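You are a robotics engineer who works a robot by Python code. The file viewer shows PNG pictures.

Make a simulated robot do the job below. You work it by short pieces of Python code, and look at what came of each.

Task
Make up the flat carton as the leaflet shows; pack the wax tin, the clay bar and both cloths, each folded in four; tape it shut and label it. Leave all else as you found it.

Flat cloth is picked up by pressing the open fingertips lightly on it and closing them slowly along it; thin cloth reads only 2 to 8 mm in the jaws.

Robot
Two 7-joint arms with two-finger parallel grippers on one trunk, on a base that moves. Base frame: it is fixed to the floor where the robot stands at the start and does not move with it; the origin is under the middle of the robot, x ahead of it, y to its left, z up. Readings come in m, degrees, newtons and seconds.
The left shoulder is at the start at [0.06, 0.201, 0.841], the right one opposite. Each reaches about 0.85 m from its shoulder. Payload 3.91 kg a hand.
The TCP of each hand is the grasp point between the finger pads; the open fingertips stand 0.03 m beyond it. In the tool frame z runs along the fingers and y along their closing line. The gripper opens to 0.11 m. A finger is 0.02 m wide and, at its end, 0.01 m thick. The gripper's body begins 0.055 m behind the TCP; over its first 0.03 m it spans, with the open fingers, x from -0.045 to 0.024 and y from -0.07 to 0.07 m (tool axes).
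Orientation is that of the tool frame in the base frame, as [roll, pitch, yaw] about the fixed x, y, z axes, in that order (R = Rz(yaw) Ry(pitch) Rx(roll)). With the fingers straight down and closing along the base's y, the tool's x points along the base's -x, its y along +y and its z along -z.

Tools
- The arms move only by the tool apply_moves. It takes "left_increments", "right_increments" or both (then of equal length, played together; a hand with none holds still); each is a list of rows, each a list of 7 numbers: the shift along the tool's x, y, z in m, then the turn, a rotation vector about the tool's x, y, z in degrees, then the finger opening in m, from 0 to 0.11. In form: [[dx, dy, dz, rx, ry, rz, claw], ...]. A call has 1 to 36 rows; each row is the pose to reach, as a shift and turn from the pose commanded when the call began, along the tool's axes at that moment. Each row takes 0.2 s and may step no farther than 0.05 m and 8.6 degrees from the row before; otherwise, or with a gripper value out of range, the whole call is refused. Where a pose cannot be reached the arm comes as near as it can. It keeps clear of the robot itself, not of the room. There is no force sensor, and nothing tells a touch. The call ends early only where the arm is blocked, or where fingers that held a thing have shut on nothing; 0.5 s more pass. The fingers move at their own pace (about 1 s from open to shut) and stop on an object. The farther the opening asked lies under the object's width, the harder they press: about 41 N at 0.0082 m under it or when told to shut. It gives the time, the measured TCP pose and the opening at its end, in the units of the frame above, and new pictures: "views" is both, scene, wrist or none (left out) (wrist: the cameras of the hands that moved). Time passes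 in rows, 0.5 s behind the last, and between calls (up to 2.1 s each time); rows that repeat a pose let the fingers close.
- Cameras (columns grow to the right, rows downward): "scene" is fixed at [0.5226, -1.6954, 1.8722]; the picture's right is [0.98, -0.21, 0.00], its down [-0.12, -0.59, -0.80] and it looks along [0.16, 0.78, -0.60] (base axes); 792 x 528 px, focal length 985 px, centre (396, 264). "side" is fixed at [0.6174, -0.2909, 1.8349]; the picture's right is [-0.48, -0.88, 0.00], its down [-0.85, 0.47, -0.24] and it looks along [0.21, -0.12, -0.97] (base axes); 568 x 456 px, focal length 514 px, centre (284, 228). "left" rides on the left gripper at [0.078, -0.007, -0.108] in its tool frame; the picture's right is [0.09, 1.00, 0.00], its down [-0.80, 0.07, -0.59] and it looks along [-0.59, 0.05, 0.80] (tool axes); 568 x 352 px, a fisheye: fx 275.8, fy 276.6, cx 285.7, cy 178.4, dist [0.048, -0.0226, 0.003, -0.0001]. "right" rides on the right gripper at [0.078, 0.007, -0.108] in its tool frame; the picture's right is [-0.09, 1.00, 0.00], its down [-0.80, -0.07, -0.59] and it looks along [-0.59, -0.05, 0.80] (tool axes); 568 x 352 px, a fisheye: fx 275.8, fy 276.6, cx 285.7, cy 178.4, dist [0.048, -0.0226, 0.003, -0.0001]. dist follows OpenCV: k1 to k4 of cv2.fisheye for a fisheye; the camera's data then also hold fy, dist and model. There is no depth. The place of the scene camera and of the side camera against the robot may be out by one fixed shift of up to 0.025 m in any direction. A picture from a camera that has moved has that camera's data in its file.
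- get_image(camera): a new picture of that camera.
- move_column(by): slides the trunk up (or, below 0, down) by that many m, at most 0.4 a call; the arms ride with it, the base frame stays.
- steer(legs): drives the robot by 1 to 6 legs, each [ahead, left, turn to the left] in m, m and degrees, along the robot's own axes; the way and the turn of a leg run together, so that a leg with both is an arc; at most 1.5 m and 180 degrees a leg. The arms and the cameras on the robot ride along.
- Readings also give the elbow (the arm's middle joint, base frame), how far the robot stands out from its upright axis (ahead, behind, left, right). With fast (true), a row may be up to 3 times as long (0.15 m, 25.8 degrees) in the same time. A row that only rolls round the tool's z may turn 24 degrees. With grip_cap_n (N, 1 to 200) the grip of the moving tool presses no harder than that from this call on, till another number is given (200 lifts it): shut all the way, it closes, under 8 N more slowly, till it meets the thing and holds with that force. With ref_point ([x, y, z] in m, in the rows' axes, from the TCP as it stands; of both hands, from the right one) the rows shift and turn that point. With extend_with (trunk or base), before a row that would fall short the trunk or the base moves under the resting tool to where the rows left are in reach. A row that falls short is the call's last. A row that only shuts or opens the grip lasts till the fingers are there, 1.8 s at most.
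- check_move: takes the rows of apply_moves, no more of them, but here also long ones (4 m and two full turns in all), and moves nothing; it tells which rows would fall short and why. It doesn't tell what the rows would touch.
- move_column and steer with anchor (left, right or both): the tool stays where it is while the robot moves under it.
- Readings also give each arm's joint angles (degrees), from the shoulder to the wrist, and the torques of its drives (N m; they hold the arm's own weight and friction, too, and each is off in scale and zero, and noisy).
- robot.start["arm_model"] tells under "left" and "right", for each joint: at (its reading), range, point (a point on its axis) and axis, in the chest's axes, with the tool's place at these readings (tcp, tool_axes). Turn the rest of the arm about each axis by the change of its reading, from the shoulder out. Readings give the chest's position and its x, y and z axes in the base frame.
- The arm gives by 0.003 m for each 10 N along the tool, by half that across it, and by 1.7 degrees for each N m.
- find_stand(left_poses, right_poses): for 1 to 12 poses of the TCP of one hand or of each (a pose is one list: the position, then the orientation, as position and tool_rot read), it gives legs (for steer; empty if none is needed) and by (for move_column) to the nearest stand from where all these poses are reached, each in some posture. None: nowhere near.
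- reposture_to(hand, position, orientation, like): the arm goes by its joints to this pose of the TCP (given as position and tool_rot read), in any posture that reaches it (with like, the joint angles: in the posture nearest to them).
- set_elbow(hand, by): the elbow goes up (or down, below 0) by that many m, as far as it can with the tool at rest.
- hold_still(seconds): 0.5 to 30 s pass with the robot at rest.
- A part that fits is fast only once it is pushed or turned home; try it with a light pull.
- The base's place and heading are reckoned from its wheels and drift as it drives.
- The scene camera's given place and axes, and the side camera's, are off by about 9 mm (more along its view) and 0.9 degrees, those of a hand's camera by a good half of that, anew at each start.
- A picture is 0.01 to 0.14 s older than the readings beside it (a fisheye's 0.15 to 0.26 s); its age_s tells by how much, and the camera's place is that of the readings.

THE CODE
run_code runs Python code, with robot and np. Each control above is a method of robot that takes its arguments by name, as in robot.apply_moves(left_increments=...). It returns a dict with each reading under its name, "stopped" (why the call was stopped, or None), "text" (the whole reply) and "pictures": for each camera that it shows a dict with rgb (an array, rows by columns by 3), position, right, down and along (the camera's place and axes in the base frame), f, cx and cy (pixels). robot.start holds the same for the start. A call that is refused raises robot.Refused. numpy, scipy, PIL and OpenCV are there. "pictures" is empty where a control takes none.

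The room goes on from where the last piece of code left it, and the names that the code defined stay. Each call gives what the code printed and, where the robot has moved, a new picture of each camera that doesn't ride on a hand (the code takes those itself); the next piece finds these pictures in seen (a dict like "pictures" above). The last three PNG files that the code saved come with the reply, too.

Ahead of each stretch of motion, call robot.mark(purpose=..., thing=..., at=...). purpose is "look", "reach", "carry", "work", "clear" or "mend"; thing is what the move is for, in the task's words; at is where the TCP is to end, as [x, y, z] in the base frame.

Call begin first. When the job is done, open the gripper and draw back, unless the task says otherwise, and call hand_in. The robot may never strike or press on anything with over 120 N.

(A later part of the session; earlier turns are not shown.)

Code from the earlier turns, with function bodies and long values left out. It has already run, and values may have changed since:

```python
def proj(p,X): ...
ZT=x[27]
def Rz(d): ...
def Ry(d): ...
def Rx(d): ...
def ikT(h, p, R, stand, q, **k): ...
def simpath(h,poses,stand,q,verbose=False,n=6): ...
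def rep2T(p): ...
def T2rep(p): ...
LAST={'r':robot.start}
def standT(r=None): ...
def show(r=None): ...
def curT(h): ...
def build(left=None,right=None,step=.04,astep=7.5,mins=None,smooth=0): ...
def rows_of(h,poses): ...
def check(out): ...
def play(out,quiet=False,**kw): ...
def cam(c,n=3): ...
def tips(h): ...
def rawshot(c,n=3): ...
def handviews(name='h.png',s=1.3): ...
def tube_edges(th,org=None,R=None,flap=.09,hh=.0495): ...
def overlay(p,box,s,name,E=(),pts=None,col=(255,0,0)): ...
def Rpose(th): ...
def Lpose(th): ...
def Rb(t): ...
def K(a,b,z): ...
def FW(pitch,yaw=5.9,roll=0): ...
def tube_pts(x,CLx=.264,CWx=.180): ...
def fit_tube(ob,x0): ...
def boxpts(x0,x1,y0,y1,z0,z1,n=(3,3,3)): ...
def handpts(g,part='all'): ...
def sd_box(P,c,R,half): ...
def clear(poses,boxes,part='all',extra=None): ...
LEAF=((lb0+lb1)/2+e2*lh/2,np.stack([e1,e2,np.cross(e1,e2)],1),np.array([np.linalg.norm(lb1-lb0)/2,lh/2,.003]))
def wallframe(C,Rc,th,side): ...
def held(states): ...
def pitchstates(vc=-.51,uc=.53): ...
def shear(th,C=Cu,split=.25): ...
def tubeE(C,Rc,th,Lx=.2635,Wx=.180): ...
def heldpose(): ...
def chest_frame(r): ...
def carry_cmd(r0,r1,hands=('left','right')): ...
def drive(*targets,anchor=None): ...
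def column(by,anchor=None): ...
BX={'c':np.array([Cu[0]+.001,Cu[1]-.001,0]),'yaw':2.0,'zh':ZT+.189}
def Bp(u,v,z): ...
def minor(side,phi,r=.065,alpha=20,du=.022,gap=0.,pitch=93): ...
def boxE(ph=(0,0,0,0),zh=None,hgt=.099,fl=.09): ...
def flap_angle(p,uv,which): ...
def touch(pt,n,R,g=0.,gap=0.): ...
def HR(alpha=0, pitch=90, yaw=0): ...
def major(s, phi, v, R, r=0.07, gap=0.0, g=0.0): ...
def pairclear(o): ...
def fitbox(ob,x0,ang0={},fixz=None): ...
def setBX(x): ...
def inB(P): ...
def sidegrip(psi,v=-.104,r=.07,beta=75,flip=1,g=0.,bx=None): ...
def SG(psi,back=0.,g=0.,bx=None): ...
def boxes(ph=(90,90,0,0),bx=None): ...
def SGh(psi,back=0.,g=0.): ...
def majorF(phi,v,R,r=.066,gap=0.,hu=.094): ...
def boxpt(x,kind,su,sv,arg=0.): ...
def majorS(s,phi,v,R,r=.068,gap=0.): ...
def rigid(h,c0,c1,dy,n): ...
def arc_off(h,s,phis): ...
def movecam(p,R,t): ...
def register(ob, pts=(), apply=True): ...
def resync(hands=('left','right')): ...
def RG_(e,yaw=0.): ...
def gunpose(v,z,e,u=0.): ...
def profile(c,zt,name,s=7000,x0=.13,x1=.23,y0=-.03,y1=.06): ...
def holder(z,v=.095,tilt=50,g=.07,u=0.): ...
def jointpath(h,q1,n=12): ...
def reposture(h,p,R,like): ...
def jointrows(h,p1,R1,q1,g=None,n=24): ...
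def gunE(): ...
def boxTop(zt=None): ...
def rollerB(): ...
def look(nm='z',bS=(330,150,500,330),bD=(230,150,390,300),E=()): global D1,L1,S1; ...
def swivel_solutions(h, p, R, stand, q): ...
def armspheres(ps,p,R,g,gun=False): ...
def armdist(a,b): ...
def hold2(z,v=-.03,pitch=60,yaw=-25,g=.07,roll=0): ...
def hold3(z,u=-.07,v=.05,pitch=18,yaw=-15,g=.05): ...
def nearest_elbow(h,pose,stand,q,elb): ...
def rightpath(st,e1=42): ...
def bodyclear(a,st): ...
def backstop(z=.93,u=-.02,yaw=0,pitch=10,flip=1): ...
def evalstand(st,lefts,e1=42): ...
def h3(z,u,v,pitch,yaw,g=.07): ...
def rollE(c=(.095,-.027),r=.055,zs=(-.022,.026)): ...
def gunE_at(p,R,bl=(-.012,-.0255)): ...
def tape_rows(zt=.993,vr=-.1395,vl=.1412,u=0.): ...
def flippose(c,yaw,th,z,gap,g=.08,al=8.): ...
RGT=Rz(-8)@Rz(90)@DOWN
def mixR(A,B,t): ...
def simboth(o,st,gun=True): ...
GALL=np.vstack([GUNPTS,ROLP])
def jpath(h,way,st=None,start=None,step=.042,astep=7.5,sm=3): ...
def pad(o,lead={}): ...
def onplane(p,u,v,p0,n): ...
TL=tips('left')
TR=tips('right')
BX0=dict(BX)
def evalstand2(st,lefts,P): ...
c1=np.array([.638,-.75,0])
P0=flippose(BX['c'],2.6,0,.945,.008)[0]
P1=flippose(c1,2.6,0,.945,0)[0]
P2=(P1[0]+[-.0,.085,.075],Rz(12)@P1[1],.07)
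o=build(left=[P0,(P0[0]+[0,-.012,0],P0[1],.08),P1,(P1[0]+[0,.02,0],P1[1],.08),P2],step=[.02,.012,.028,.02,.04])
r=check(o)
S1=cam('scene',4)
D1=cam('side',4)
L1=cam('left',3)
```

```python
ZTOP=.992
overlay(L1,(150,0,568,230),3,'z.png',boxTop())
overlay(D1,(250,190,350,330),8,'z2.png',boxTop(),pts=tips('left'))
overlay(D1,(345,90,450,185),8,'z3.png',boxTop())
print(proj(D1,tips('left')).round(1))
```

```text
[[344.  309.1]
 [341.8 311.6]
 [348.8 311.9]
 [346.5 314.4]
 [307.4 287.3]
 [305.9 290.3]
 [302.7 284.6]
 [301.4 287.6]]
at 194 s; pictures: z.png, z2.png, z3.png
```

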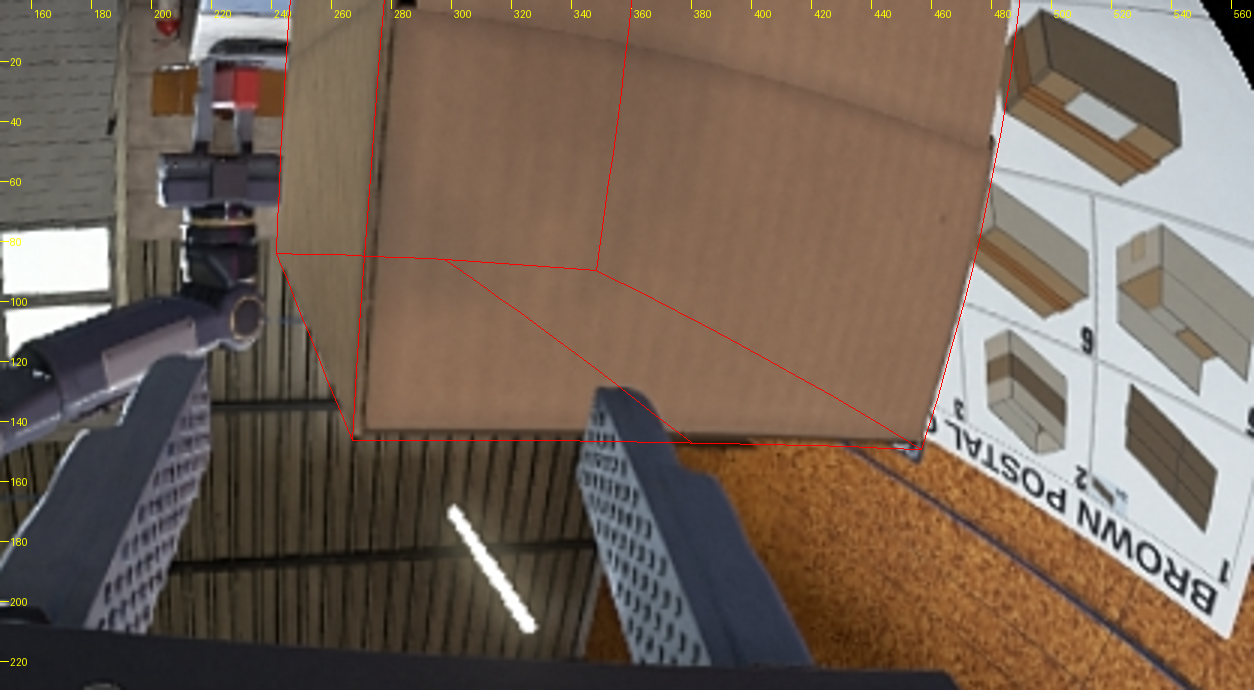

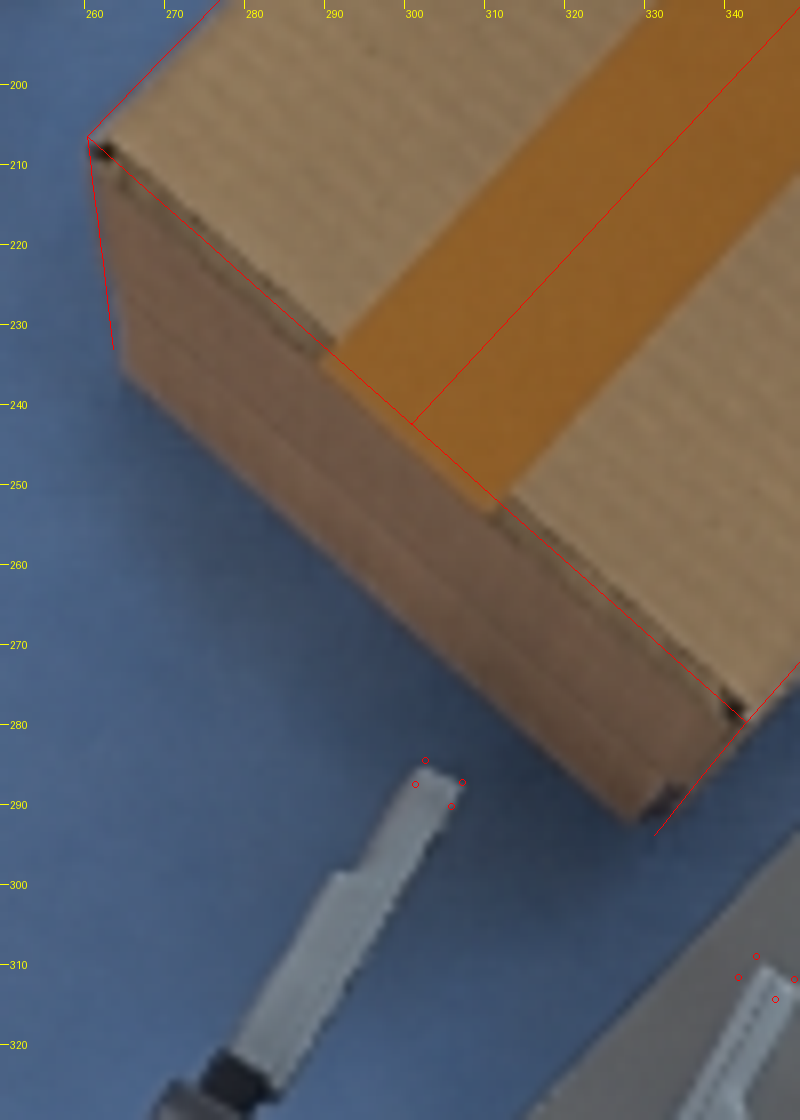

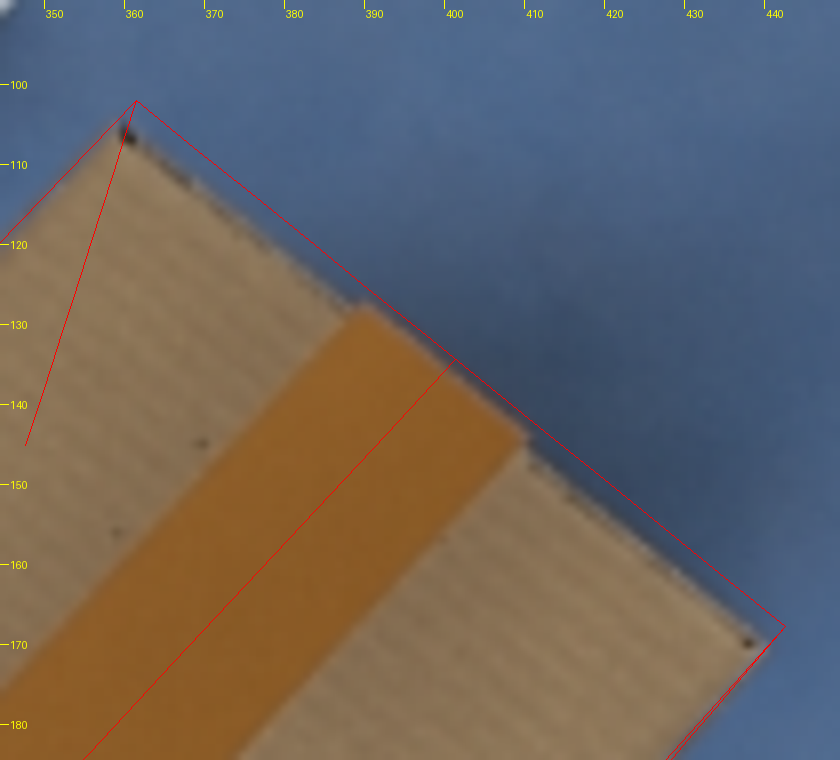

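```python
BX['c']=np.array([.638,-.7485,0]);st=standT()
BOXC=[(Bp(0,0,(ZT+.992)/2),Rz(BX['yaw']),np.array([.093,.1328,(.992-ZT)/2]))]
HL=h3(.981,-.055,0,4.5,-15,.1)
WL=[h3(1.035,-.095,.17,10,-62,.08),h3(1.018,-.065,.04,6,-25,.1),h3(1.0,-.055,0,4.5,-15,.1)]
oL=build(left=WL,step=.04,smooth=2)['left']
G0=gunpose(-.17,.945,128)
qf,e_,ps=ikT('right',G0[0],G0[1],st,np.array([60,30,50,96,-30,-25,10.]),null=3.);print(qf.round(0),ps[3])
oR=jpath('right',[(np.array([.56,-1.17,1.06]),Ry(-45)@Rz(-50)@RGT,0,[45,35,10,70,-10,35,-70]),(*G0,qf)])
o=pad({'left':oL,'right':oR});S_=simboth(o,st)
print('gun-box',clear(o['right'],BOXC,extra=GALL));print('gun-leaf',clear(o['right'],LEAF if isinstance(LEAF,list) else [LEAF],extra=GALL).min(),'gun z',[round(float((p+GALL@R.T)[:,2].min()),3) for p,R,g in o['right']]);print('left-box',clear(o['left'],BOXC))
check(o)
```

```text
[ 78.  36.  70.  92. -50. -14.  33.] [ 0.143  -1.0957  1.1581]
right 21 rows [[34.0, 48.0, -18.0, 34.0, -1.0, 85.0, -124.0], [57.0, 17.0, 23.0, 70.0, 7.0, 47.0, -78.0], [78.0, 36.0, 70.0, 92.0, -50.0, -14.0, 33.0]]
left err 0.0000 mar 34 [[40.0, 42.0, 52.0, 104.0, 51.0, 35.0, -119.0], [30.0, 64.0, 82.0, 118.0, 31.0, -45.0, -100.0], [-10.0, 65.0, 54.0, 103.0, 26.0, -80.0, -73.0], [-18.0, 57.0, 42.0, 103.0, 32.0, -74.0, -63.0], [-24.0, 53.0, 32.0, 103.0, 35.0, -70.0, -57.0]] [-24.  53.  32. 103.  35. -70. -57.]
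right err 0.0000 mar 34 [[36.0, 45.0, -16.0, 38.0, 1.0, 81.0, -120.0], [41.0, 29.0, -6.0, 57.0, 13.0, 62.0, -100.0], [35.0, 19.0, -4.0, 74.0, 22.0, 36.0, -72.0], [53.0, 23.0, 25.0, 84.0, 56.0, 11.0, -81.0], [82.0, 56.0, 93.0, 92.0, 44.0, -12.0, -81.0]] [ 82.  56.  93.  92.  44. -12. -81.]
arms [0.273, 0.273, 0.273, 0.273, 0.273, 0.273, 0.263, 0.221, 0.188, 0.165, 0.165, 0.164, 0.164, 0.165, 0.166, 0.169, 0.174, 0.175, 0.175, 0.175, 0.157]
gun-box [0.245 0.247 0.249 0.25  0.25  0.248 0.247 0.248 0.252 0.258 0.264 0.268 0.251 0.224 0.193 0.164 0.136 0.107 0.079 0.052 0.025]
gun-leaf 0.19 gun z [0.865, 0.864, 0.865, 0.867, 0.872, 0.878, 0.886, 0.893, 0.892, 0.881, 0.866, 0.851, 0.838, 0.83, 0.828, 0.833, 0.843, 0.859, 0.88, 0.905, 0.933]
left-box [0.045 0.045 0.048 0.048 0.039 0.033 0.029 0.024 0.017 0.008 0.008 0.008 0.008 0.008 0.008 0.008 0.008 0.008 0.008 0.008 0.008]
21 rows: every row is in reach
at 194 s; pictures: scene, side
```

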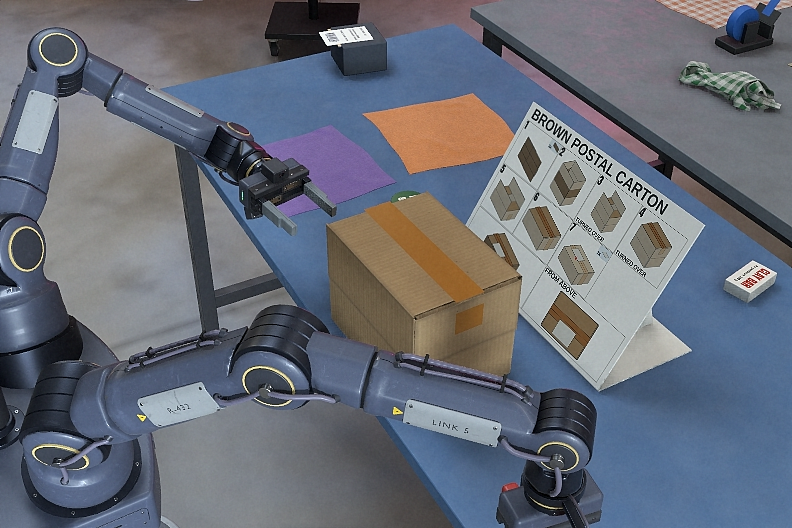

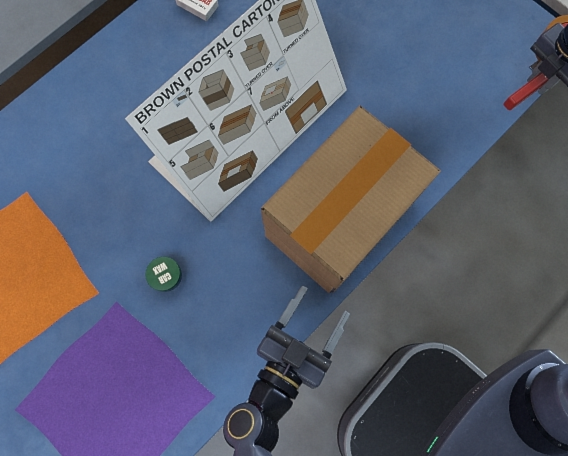

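```python
def tape_rows(zt=.992,vr=-.1385,vl=.1400,u=0.,e0=128,e1=30):
    d=zt-.992
    G=lambda v,z,e:gunpose(v,z+d,e,u)
    A=[G(vr-.02,.942,e0),G(vr,.94,e0)]
    B=[G(vr,.968,e0-4),G(vr,.984,e0-10),G(vr+.0005,.992,e0-14),G(vr+.004,.9975,110),G(vr+.0105,.9995,106),G(vr+.025,.9995,100),G(-.03,.9995,70),G(.06,1.0,52)]
    sB=[.007,.005,.004,.004,.004,.008,.025,.025]
    C=[G(vl-.021,1.0005,e1+6),G(vl-.01,1.0005,e1+4),G(vl-.0035,.998,e1+2),G(vl,.992,e1),G(vl,.984,e1),G(vl,.94,e1)]
    sC=[.02,.006,.004,.004,.004,.007]
    return A,B,sB,C,sC
A,B,sB,C,sC=tape_rows()
oR=jpath('right',[(np.array([.56,-1.15,1.12]),Ry(-50)@Rz(-50)@RGT,0,[45,30,10,70,-10,30,-70]),(*G0,[60,25,40,92,-40,-20,20])])
o=pad({'left':oL,'right':oR});S_=simboth(o,st)
print('gun-box',clear(o['right'],BOXC,extra=GALL).min(),'gun z',min(float((p+GALL@R.T)[:,2].min()) for p,R,g in o['right']))
full=o['right']+A[1:]+B+C
print(len(full))
r=robot.check_move(right_increments=rows_of('right',full[-36:] if len(full)<=36 else full[1:len(oR):2]+full[len(oR)-1:]),left_increments=rows_of('left',(oL[::2]+[HL]*36)[:len(full if len(full)<=36 else full[1:len(oR):2]+full[len(oR)-1:])]));print(r['text'])
```

```text
right 22 rows [[34.0, 48.0, -18.0, 34.0, -1.0, 85.0, -124.0], [56.0, 12.0, 25.0, 69.0, 10.0, 48.0, -76.0], [74.0, 31.0, 60.0, 92.0, -57.0, -18.0, 46.0]]
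left err 0.0000 mar 34 [[40.0, 42.0, 52.0, 104.0, 51.0, 35.0, -119.0], [30.0, 64.0, 82.0, 118.0, 31.0, -45.0, -100.0], [-10.0, 65.0, 54.0, 103.0, 26.0, -80.0, -73.0], [-18.0, 57.0, 42.0, 103.0, 32.0, -74.0, -63.0], [-24.0, 53.0, 32.0, 103.0, 35.0, -70.0, -57.0]] [-25.  53.  31. 103.  36. -70. -56.]
right err 0.0000 mar 33 [[36.0, 45.0, -15.0, 38.0, 1.0, 82.0, -120.0], [40.0, 28.0, -6.0, 54.0, 13.0, 64.0, -101.0], [33.0, 14.0, -5.0, 72.0, 18.0, 40.0, -71.0], [43.0, 19.0, 12.0, 82.0, 43.0, 11.0, -67.0], [82.0, 48.0, 86.0, 90.0, 39.0, -10.0, -74.0]] [ 82.  53.  91.  92.  36. -10. -71.]
arms [0.273, 0.273, 0.273, 0.273, 0.273, 0.273, 0.263, 0.221, 0.189, 0.167, 0.167, 0.166, 0.165, 0.165, 0.165, 0.167, 0.171, 0.175, 0.175, 0.175, 0.175, 0.157]
gun-box 0.025 gun z 0.8595883374365529
37
every row is in reach
at 194 s; pictures: scene, side
```

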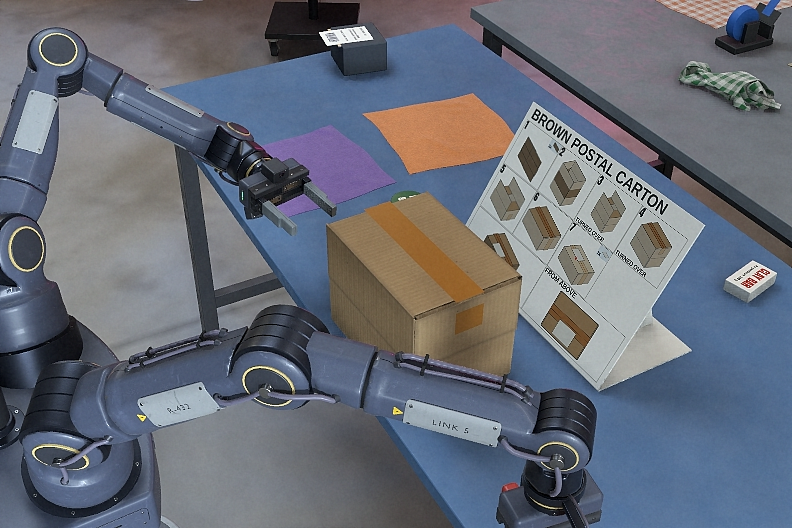

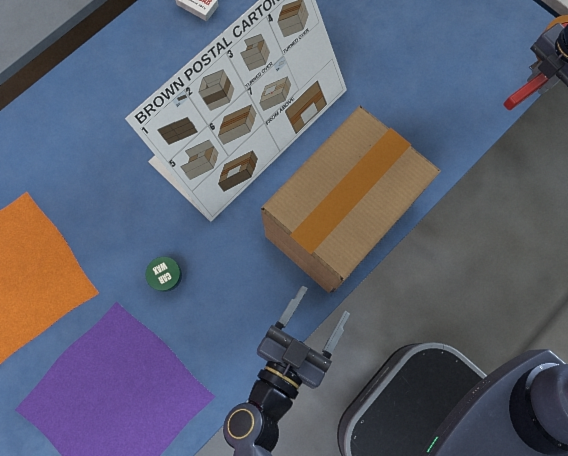

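```python
robot.mark(purpose='mend',thing='tape on the carton bottom (missing legs)',at=list(T2rep(G0[0])))
play(o)
el=rep2T(np.array(LAST['r']['left_elbow']));print(el,rollerB())
r=robot.set_elbow(hand='left',by=max(-.3,.86-el[2]));LAST['r']=r;show();print(rep2T(np.array(r['left_elbow'])))
S1=cam('scene',4);D1=cam('side',4)
overlay(D1,(240,40,500,330),3.4,'z2.png',boxTop()+gunE(),pts=np.vstack([tips('left'),tips('right')]))
overlay(S1,(300,160,620,420),3.2,'z3.png',gunE(),pts=np.vstack([tips('left'),tips('right')]))
```

```text
t 200.1 stopped None stand [ 0.021 -0.623  2.763  0.97 ]
  left [ 0.5544 -0.7441  1.0133] dev [-0.0002  0.0007  0.001 ] 0.2 g 0.0998 q [   0   89   80  104    8  -89 -100] tq [-5.41, -13.87, 6.02, -0.27, -1.11, 0.06, 0.08]
  right [ 0.6491 -1.0659  1.0861] dev [-0.0013 -0.0002  0.0012] 0.3 g 0.0218 q [  55   21   29   93  119   31 -116] tq [-3.8, -17.1, 5.02, -8.04, 0.5, 1.84, 0.14]
[ 0.4107 -0.3969  0.977 ] [-0.0018 -0.1704  0.9459]
t 201.3 stopped None stand [ 0.021 -0.623  2.763  0.97 ]
  left [ 0.5542 -0.7444  1.0132] dev [-0.0004  0.0003  0.0009] 0.2 g 0.0998 q [   0  110  100  104   -8  -89 -124] tq [-4.9, -13.58, 4.28, 1.82, -1.09, 0.62, 0.16]
  right [ 0.6494 -1.0665  1.0861] dev [-0.001  -0.0008  0.0012] 0.3 g 0.0218 q [  55   21   30   93  119   30 -116] tq [-4.02, -16.4, 4.78, -7.86, 0.6, 1.89, 0.11]
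[ 0.3914 -0.4415  0.859 ]
at 201 s; pictures: scene, side, z2.png, z3.png
```

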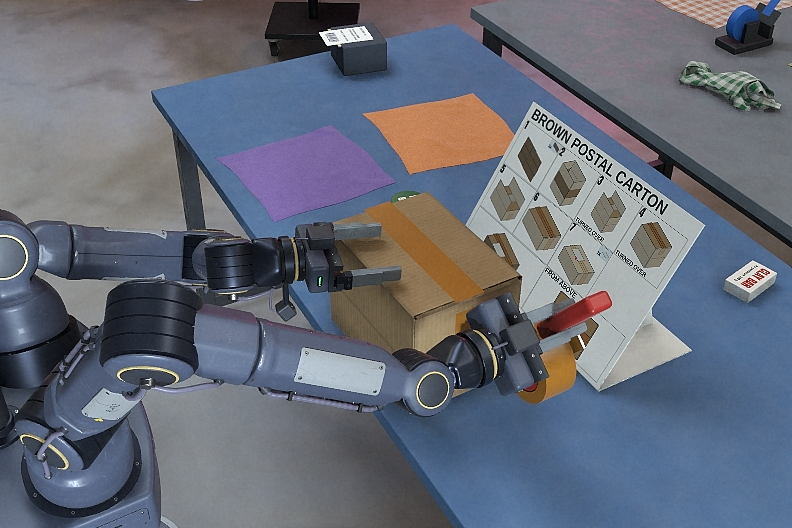

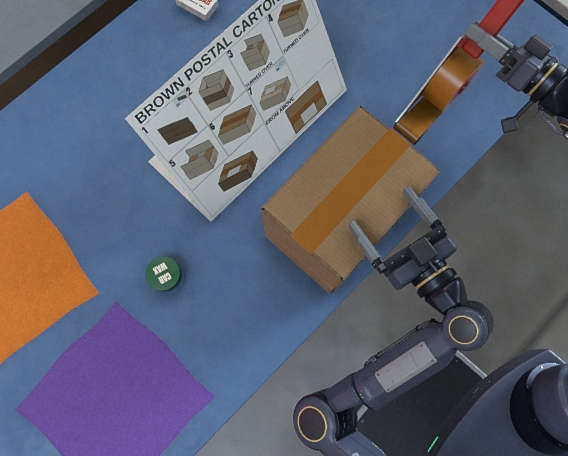

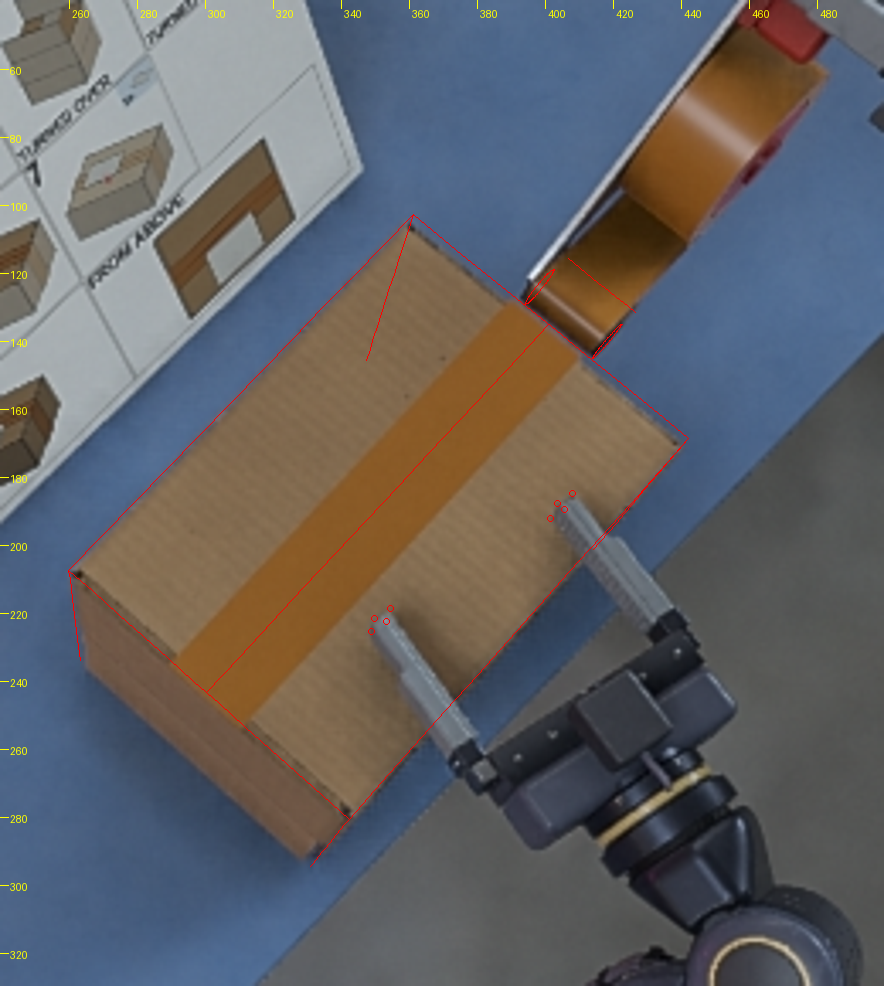

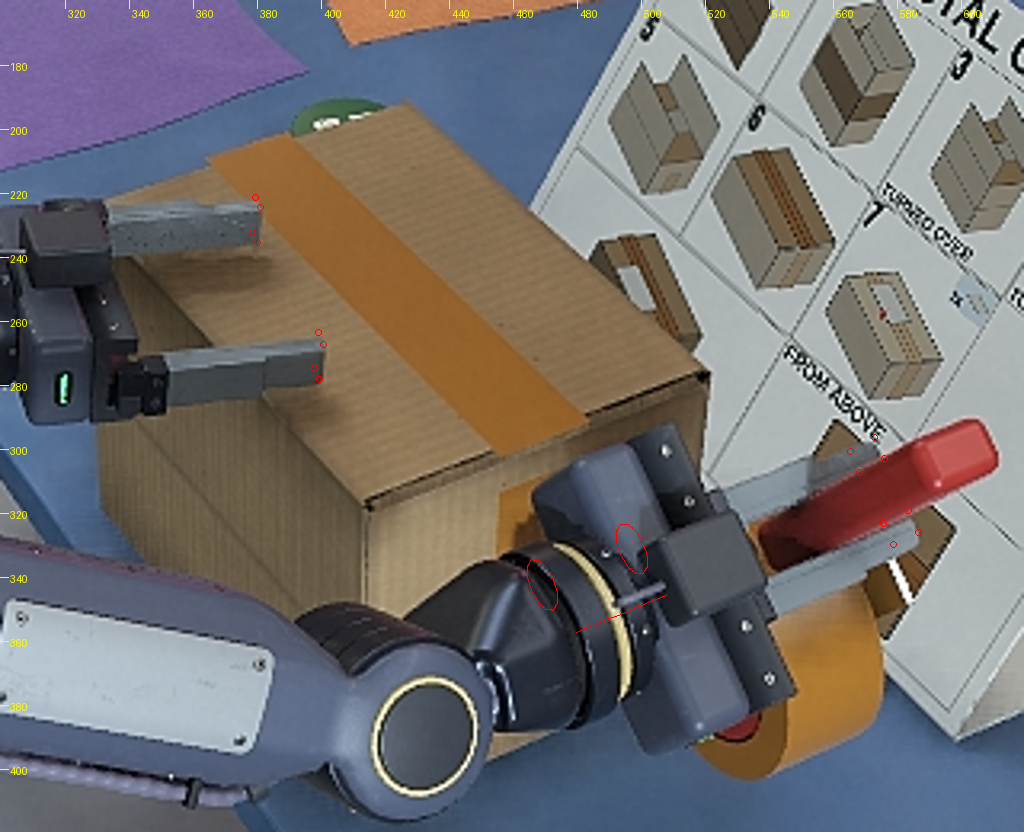

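```python
o=build(left=[HL],right=A+B+C+[gunpose(.1435,.94,53.5),gunpose(.1445,.946,58)]);check(o)
st=standT()
s_=simpath('right',[(p,R) for p,R,g in o['right']],st,np.array(LAST['r']['right_joint angles']),n=1)
for x in s_[::3]: print(x[2].round(0),'%.3f'%x[0],x[3].round(2))
for q,ps in swivel_solutions('right',*curT('right')[:2],st,np.array(LAST['r']['right_joint angles'])): print(q.round(0),ps[3].round(2))
```

```text
31 rows: every row is in reach
[  51.   22.   27.   94.  123.   31. -120.] 0.000 [ 0.18 -1.02  1.23]
[  37.   13.   18.   94.  127.   24. -126.] 0.000 [ 0.16 -0.97  1.26]
[  19.    9.    6.   95.  137.   19. -143.] 0.000 [ 0.14 -0.95  1.28]
[ -63.   22.  -74.  101.  154.   23. -156.] 0.000 [ 0.15 -0.82  1.3 ]
[ -76.   57.  -99.  100.  142.   27. -125.] 0.000 [ 0.15 -0.62  1.24]
[ -80.   77. -104.   95.  132.   21. -108.] 0.000 [ 0.13 -0.54  1.15]
[-84.  79. -92.  85. 104.   3. -93.] 0.000 [ 0.11 -0.53  1.14]
[ -78.   64.  -58.   77.   91.  -26. -112.] 0.000 [ 0.14 -0.59  1.21]
[ -74.   64.  -49.   79.   81.  -33. -105.] 0.000 [ 0.16 -0.59  1.21]
[-71.  58. -45.  84.  72. -36. -90.] 0.000 [ 0.17 -0.62  1.23]
[-68.  48. -41.  88.  66. -36. -77.] 0.000 [ 0.17 -0.67  1.26]
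[ -16.   67. -105.   92.  154.   82.  -59.] [ 0.39 -0.77  1.12]
[  81.   42.   78.   92.  147.   10. -170.] [ 0.14 -1.11  1.13]
[  80.   40.   75.   92.  141.   11. -162.] [ 0.14 -1.11  1.14]
[  79.   38.   72.   92.  133.   13. -152.] [ 0.14 -1.1   1.15]
[-17.  60. -98.  92. 149.  78. -66.] [ 0.37 -0.78  1.16]
[  77.   34.   66.   92.  127.   15. -142.] [ 0.15 -1.09  1.17]
[  73.   31.   59.   92.  123.   19. -133.] [ 0.15 -1.07  1.19]
[-18.  53. -91.  92. 143.  74. -73.] [ 0.34 -0.8   1.19]
[  68.   27.   50.   92.  121.   23. -127.] [ 0.16 -1.06  1.2 ]
[-18.  46. -83.  92. 138.  69. -79.] [ 0.32 -0.82  1.22]
[  62.   24.   40.   92.  120.   27. -121.] [ 0.17 -1.04  1.22]
[  54.   22.   30.   92.  120.   30. -118.] [ 0.17 -1.02  1.23]
[-16.  40. -75.  92. 134.  64. -84.] [ 0.3  -0.85  1.24]
[  47.   21.   19.   92.  120.   33. -114.] [ 0.18 -1.01  1.24]
[  38.   20.    8.   92.  121.   36. -111.] [ 0.19 -0.99  1.24]
[-12.  34. -65.  92. 131.  59. -90.] [ 0.28 -0.87  1.25]
[  30.   20.   -2.   92.  121.   39. -109.] [ 0.2  -0.98  1.25]
[  22.   21.  -13.   92.  122.   41. -106.] [ 0.21 -0.97  1.25]
[ -7.  29. -55.  92. 128.  54. -94.] [ 0.26 -0.89  1.25]
[  14.   22.  -24.   92.  123.   44. -104.] [ 0.22 -0.95  1.26]
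[   6.   23.  -34.   92.  124.   47. -101.] [ 0.23 -0.93  1.26]
[ -1.  26. -45.  92. 126.  51. -98.] [ 0.24 -0.92  1.26]
at 201 s; pictures: scene, side
```

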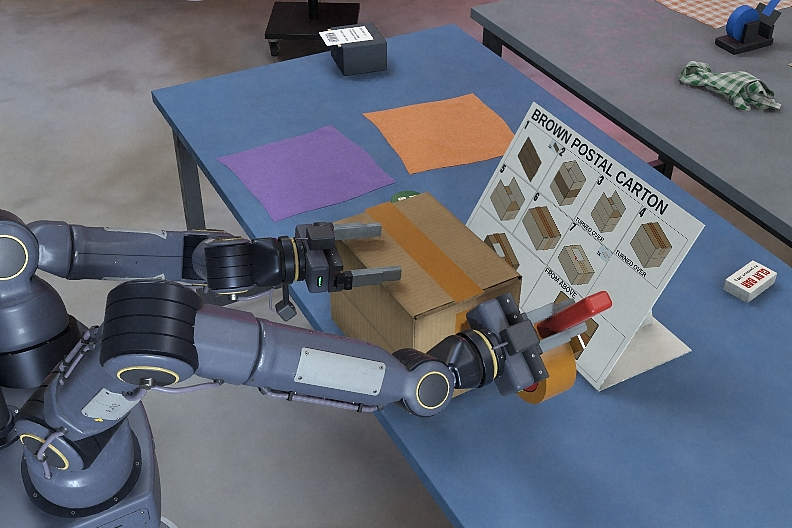

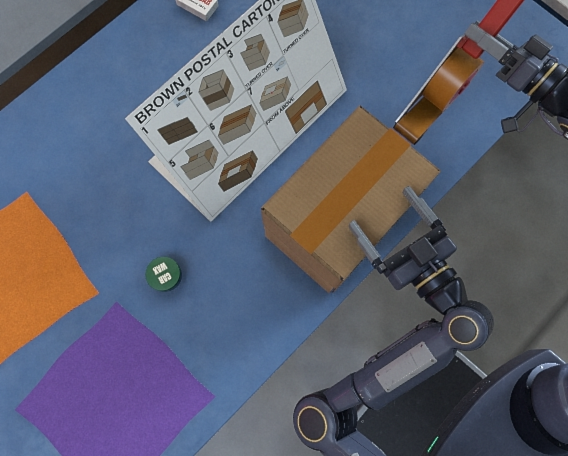

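```python
robot.mark(purpose='mend',thing='tape on the carton bottom (missing legs)',at=list(T2rep(A[-1][0])))
play(build(left=[HL],right=A,step=[.007,.006]));print(rollerB())
S1=cam('scene',4);D1=cam('side',4)
overlay(D1,(240,40,500,330),3.4,'z2.png',boxTop()+gunE(),pts=np.vstack([tips('left'),tips('right')]))
```

```text
t 203.1 stopped None stand [ 0.021 -0.623  2.663  0.97 ]
  left [ 0.5533 -0.7434  1.0035] dev [-0.0013  0.0013  0.0102] 1.9 g 0.0998 q [   2  108   94  104   -9  -88 -118] tq [-1.37, -3.31, -1.7, -2.78, 3.56, -2.05, 0.26]
  right [ 0.6471 -1.0375  1.0804] dev [-0.0018 -0.0033  0.0005] 1.2 g 0.0218 q [  51   20   28   97  129   31 -127] tq [-6.71, -15.83, 7.0, -5.76, 0.29, 2.16, 0.85]
[-0.0016 -0.1447  0.9374]
at 203 s; pictures: scene, side, z2.png
```

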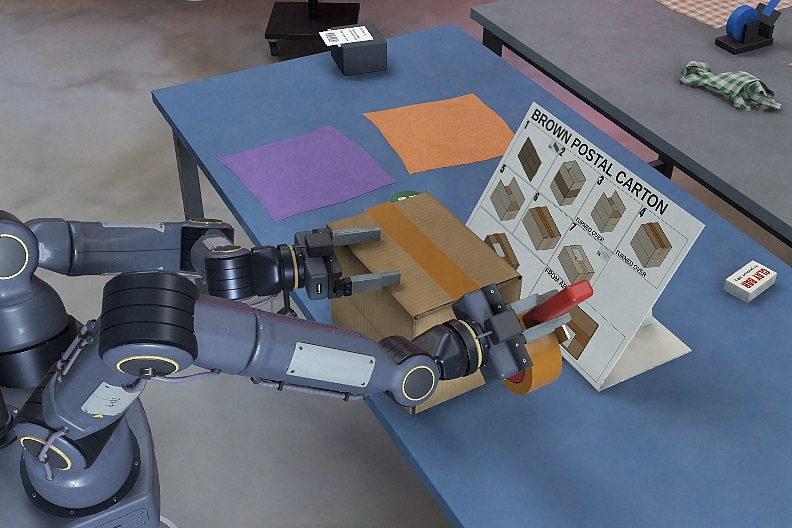

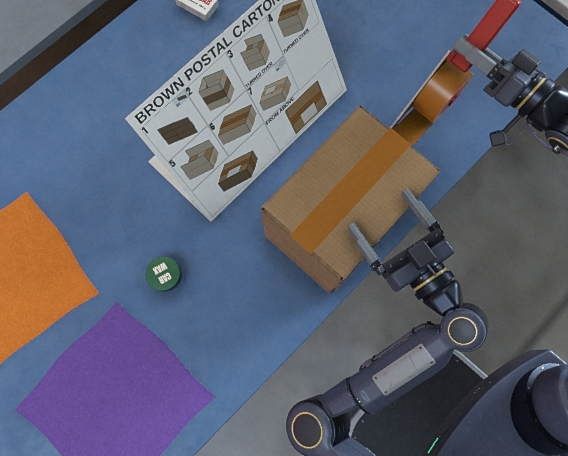

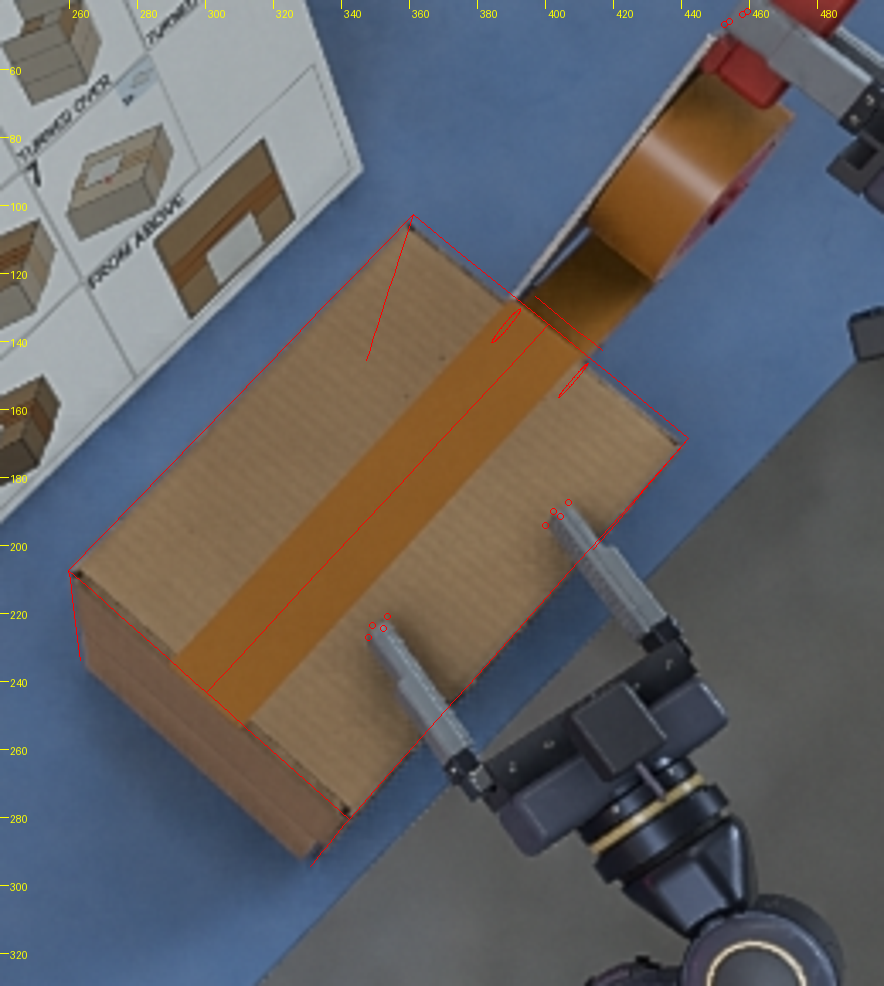

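```python
A,B,sB,C,sC=tape_rows(vr=-.1378)
o=build(left=[HL],right=B,step=sB,astep=5)
robot.mark(purpose='mend',thing='tape on the carton bottom (missing legs)',at=list(T2rep(B[-1][0])))
print(len(o['right']));play(o);print(rollerB(),rep2T(np.array(LAST['r']['right_elbow'])))
S1=cam('scene',4);D1=cam('side',4)
overlay(S1,(400,230,540,370),7,'z.png',[]);overlay(D1,(240,70,470,330),3.4,'z2.png',boxTop())
```

```text
51
t 216.7 stopped None stand [ 0.021 -0.623  2.663  0.97 ]
  left [ 0.5533 -0.7419  1.0036] dev [-0.0013  0.0029  0.0103] 1.8 g 0.0998 q [   2  108   94  104   -9  -88 -118] tq [-1.27, -4.09, -0.93, -1.94, 2.8, -1.99, 0.29]
  right [ 0.6273 -0.587   1.1795] dev [-0.0015  0.0016  0.0026] 1.2 g 0.0218 q [ -84   72  -95   92  141   10 -128] tq [-1.99, -11.75, -4.89, -4.77, 0.44, 0.26, 0.47]
[-0.0015  0.0583  1.0046] [ 0.1134 -0.5528  1.177 ]
at 217 s; pictures: scene, side, z.png, z2.png
```

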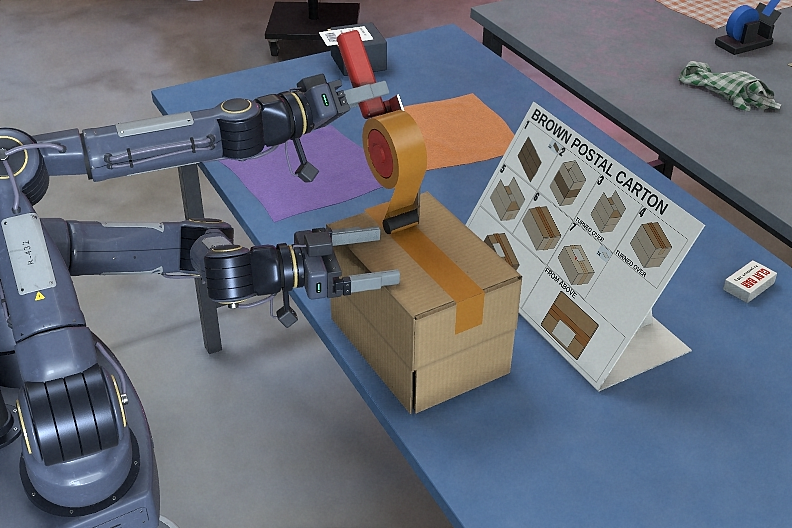

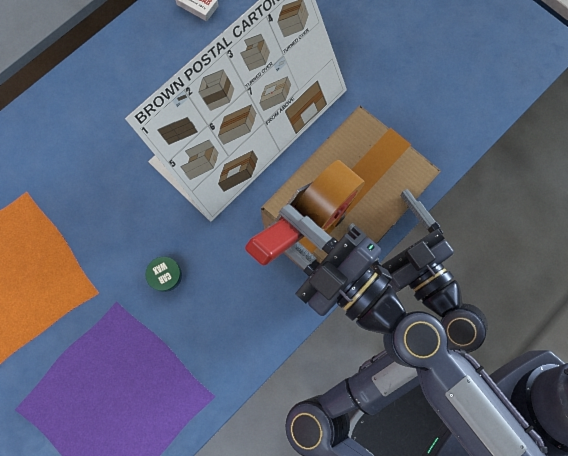

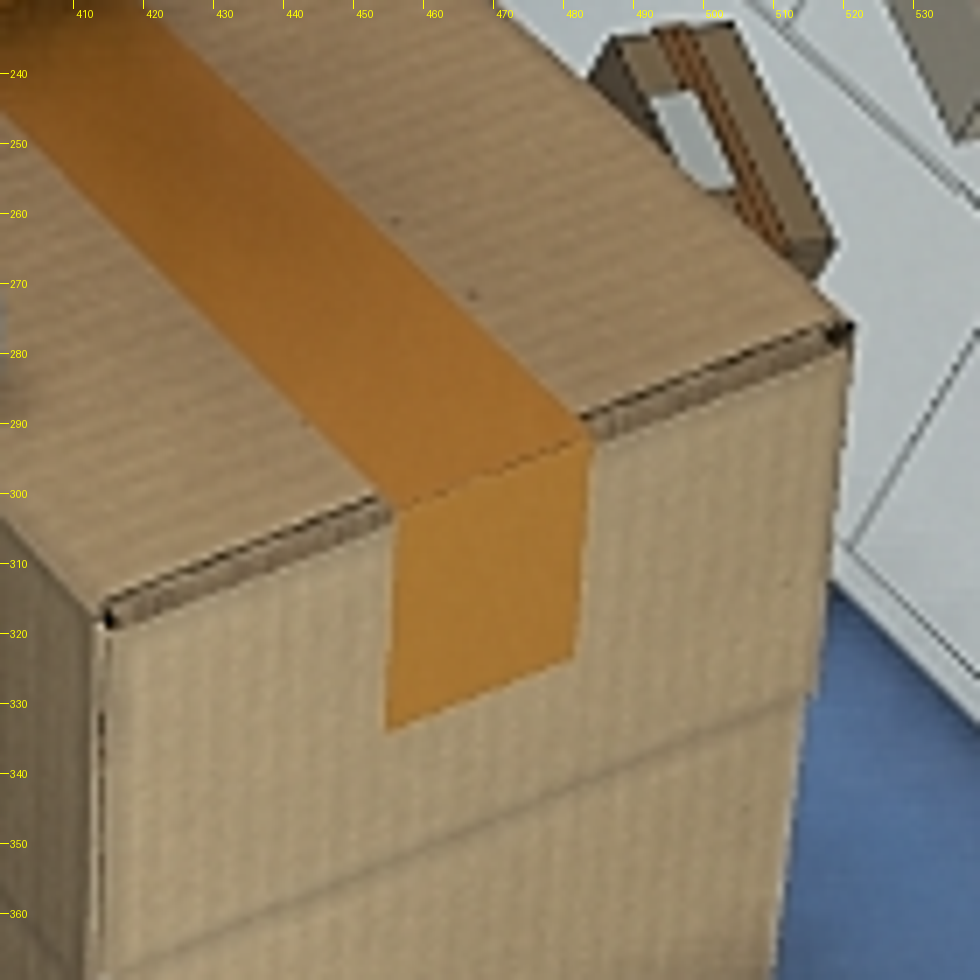

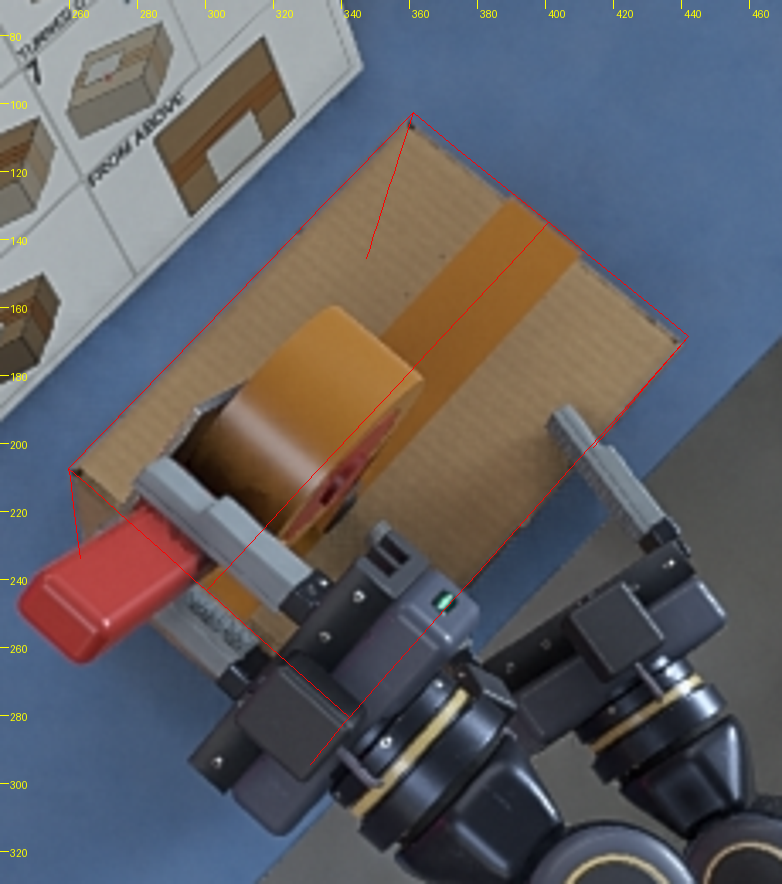

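```python
A,B,sB,C,sC=tape_rows(vr=-.1378,vl=.1392)
r=check(build(left=[HL],right=C+[gunpose(.1435,.94,53.5),gunpose(.1445,.946,58)],step=.02,astep=5));assert 'every row' in r['text']
C1=C[:-1]+[gunpose(.1392,.977,30)]
robot.mark(purpose='mend',thing='tape on the carton bottom (missing legs)',at=list(T2rep(C[-1][0])))
play(build(left=[HL],right=C1,step=sC,astep=5));print(rollerB(),rep2T(np.array(LAST['r']['right_elbow'])))
D1=cam('side',6)
overlay(D1,(250,190,350,300),9,'z2.png',[])
```

```text
19 rows: every row is in reach
t 221.0 stopped None stand [ 0.021 -0.623  2.763  0.97 ]
  left [ 0.5535 -0.7413  1.0036] dev [-0.0011  0.0034  0.0103] 1.8 g 0.0998 q [   2  108   94  104   -9  -88 -118] tq [-1.23, -3.7, -1.0, -2.37, 3.14, -2.09, 0.31]
  right [ 0.6216 -0.4488  1.1035] dev [-0.0009  0.0019  0.    ] 0.7 g 0.0218 q [ -85   84  -83   79  134   -8 -131] tq [-2.88, -17.41, -9.55, -4.28, -0.74, -0.83, -0.52]
[-0.001   0.1426  0.9751] [ 0.1089 -0.5167  1.119 ]
at 221 s; pictures: scene, side, z2.png
```

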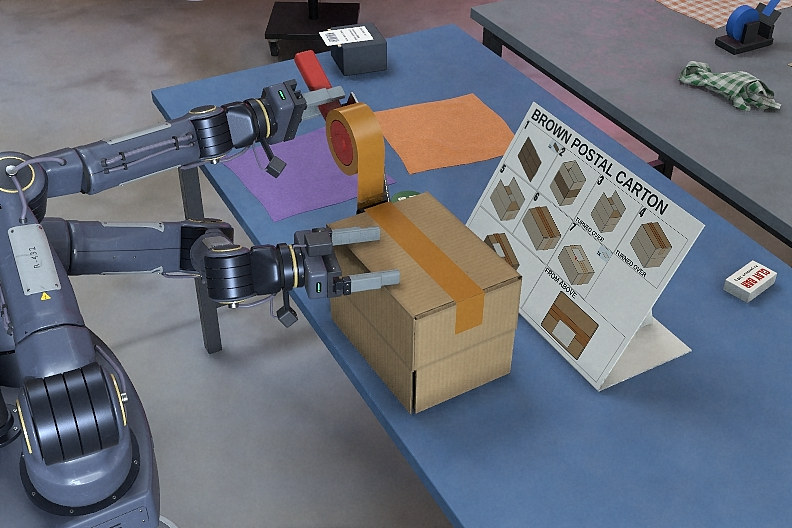

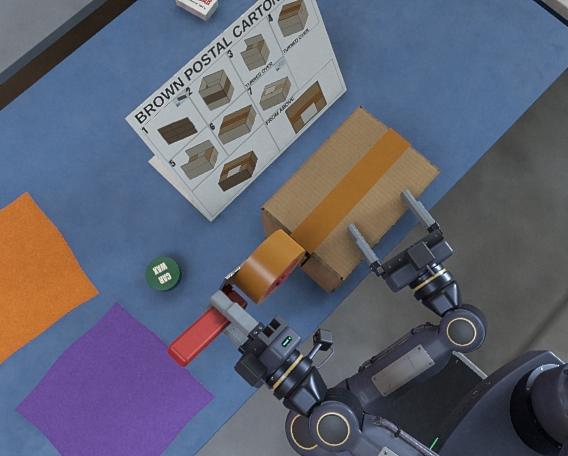

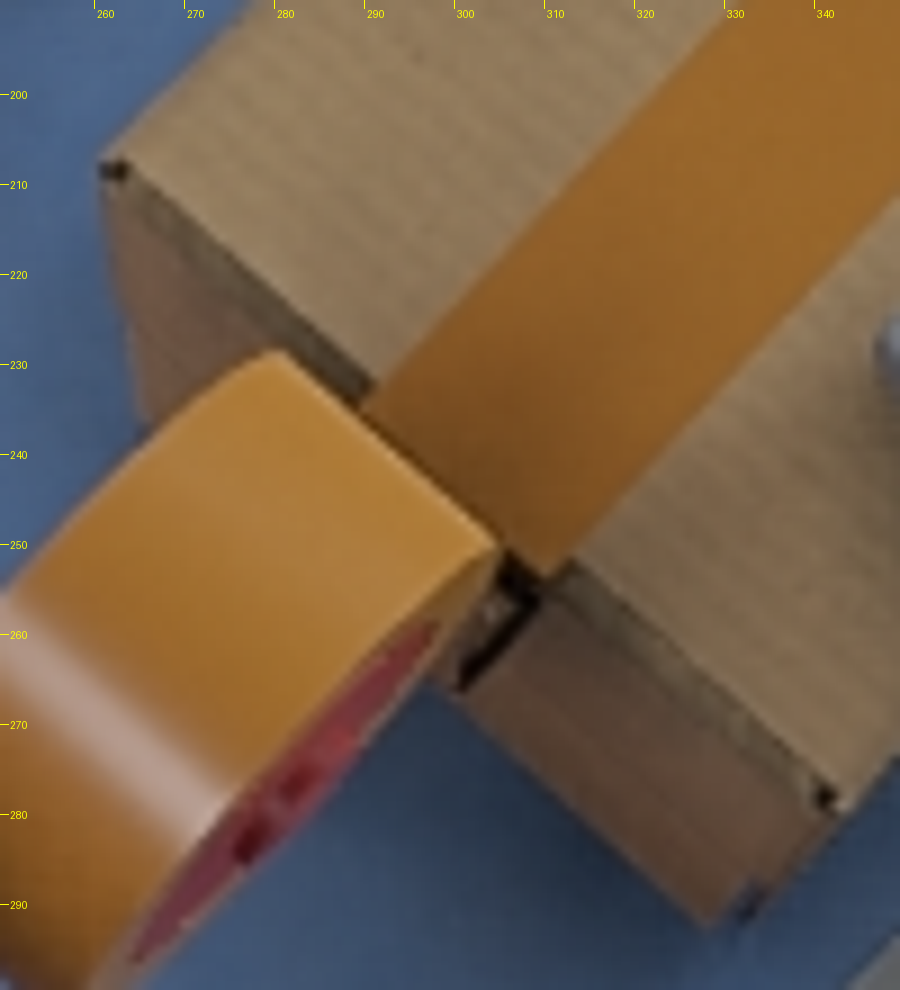

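```python
play(build(left=[HL],right=[gunpose(.1348,.977,30),gunpose(.1348,.974,30)],step=.003));print(rollerB())
j7=LAST['r']['right_joint torques'][6];N=(-.35-j7)/.1265;print('N',N)
vv=.1348-max(0,min(.002,(5.5-N)*.0007))
play(build(left=[HL],right=[gunpose(vv,.968,30),gunpose(vv,.94,30)],step=.006));print(rollerB(),vv)
D1=cam('side',6);S1=cam('scene',2)
overlay(D1,(250,190,350,300),9,'z2.png',[])
```

```text
t 221.9 stopped None stand [ 0.021 -0.623  2.763  0.97 ]
  left [ 0.5536 -0.7411  1.0036] dev [-0.001   0.0036  0.0103] 1.9 g 0.0998 q [   2  108   94  104   -9  -88 -118] tq [-0.96, -3.92, -1.02, -2.56, 3.13, -2.17, 0.3]
  right [ 0.6213 -0.451   1.1016] dev [-0.0013  0.004   0.0011] 1.4 g 0.0218 q [ -85   84  -84   80  135   -7 -129] tq [-1.34, -17.17, -10.19, -2.46, -1.04, -1.39, -0.83]
[-0.001   0.142   0.9713]
N 3.794466403162055
t 223.7 stopped None stand [ 0.021 -0.623  2.763  0.97 ]
  left [ 0.5536 -0.7411  1.0036] dev [-0.001   0.0036  0.0103] 1.9 g 0.0998 q [   2  108   94  104   -9  -88 -118] tq [-1.05, -3.71, -1.09, -2.54, 3.12, -2.17, 0.33]
  right [ 0.621  -0.4514  1.0677] dev [-0.0017  0.0048  0.0012] 1.6 g 0.0218 q [ -85   91  -87   82  136   -4 -123] tq [-0.55, -17.53, -10.43, -0.59, -1.02, -1.59, -0.92]
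[-0.0011  0.1421  0.9368] 0.13360612648221346
at 224 s; pictures: scene, side, z2.png
```

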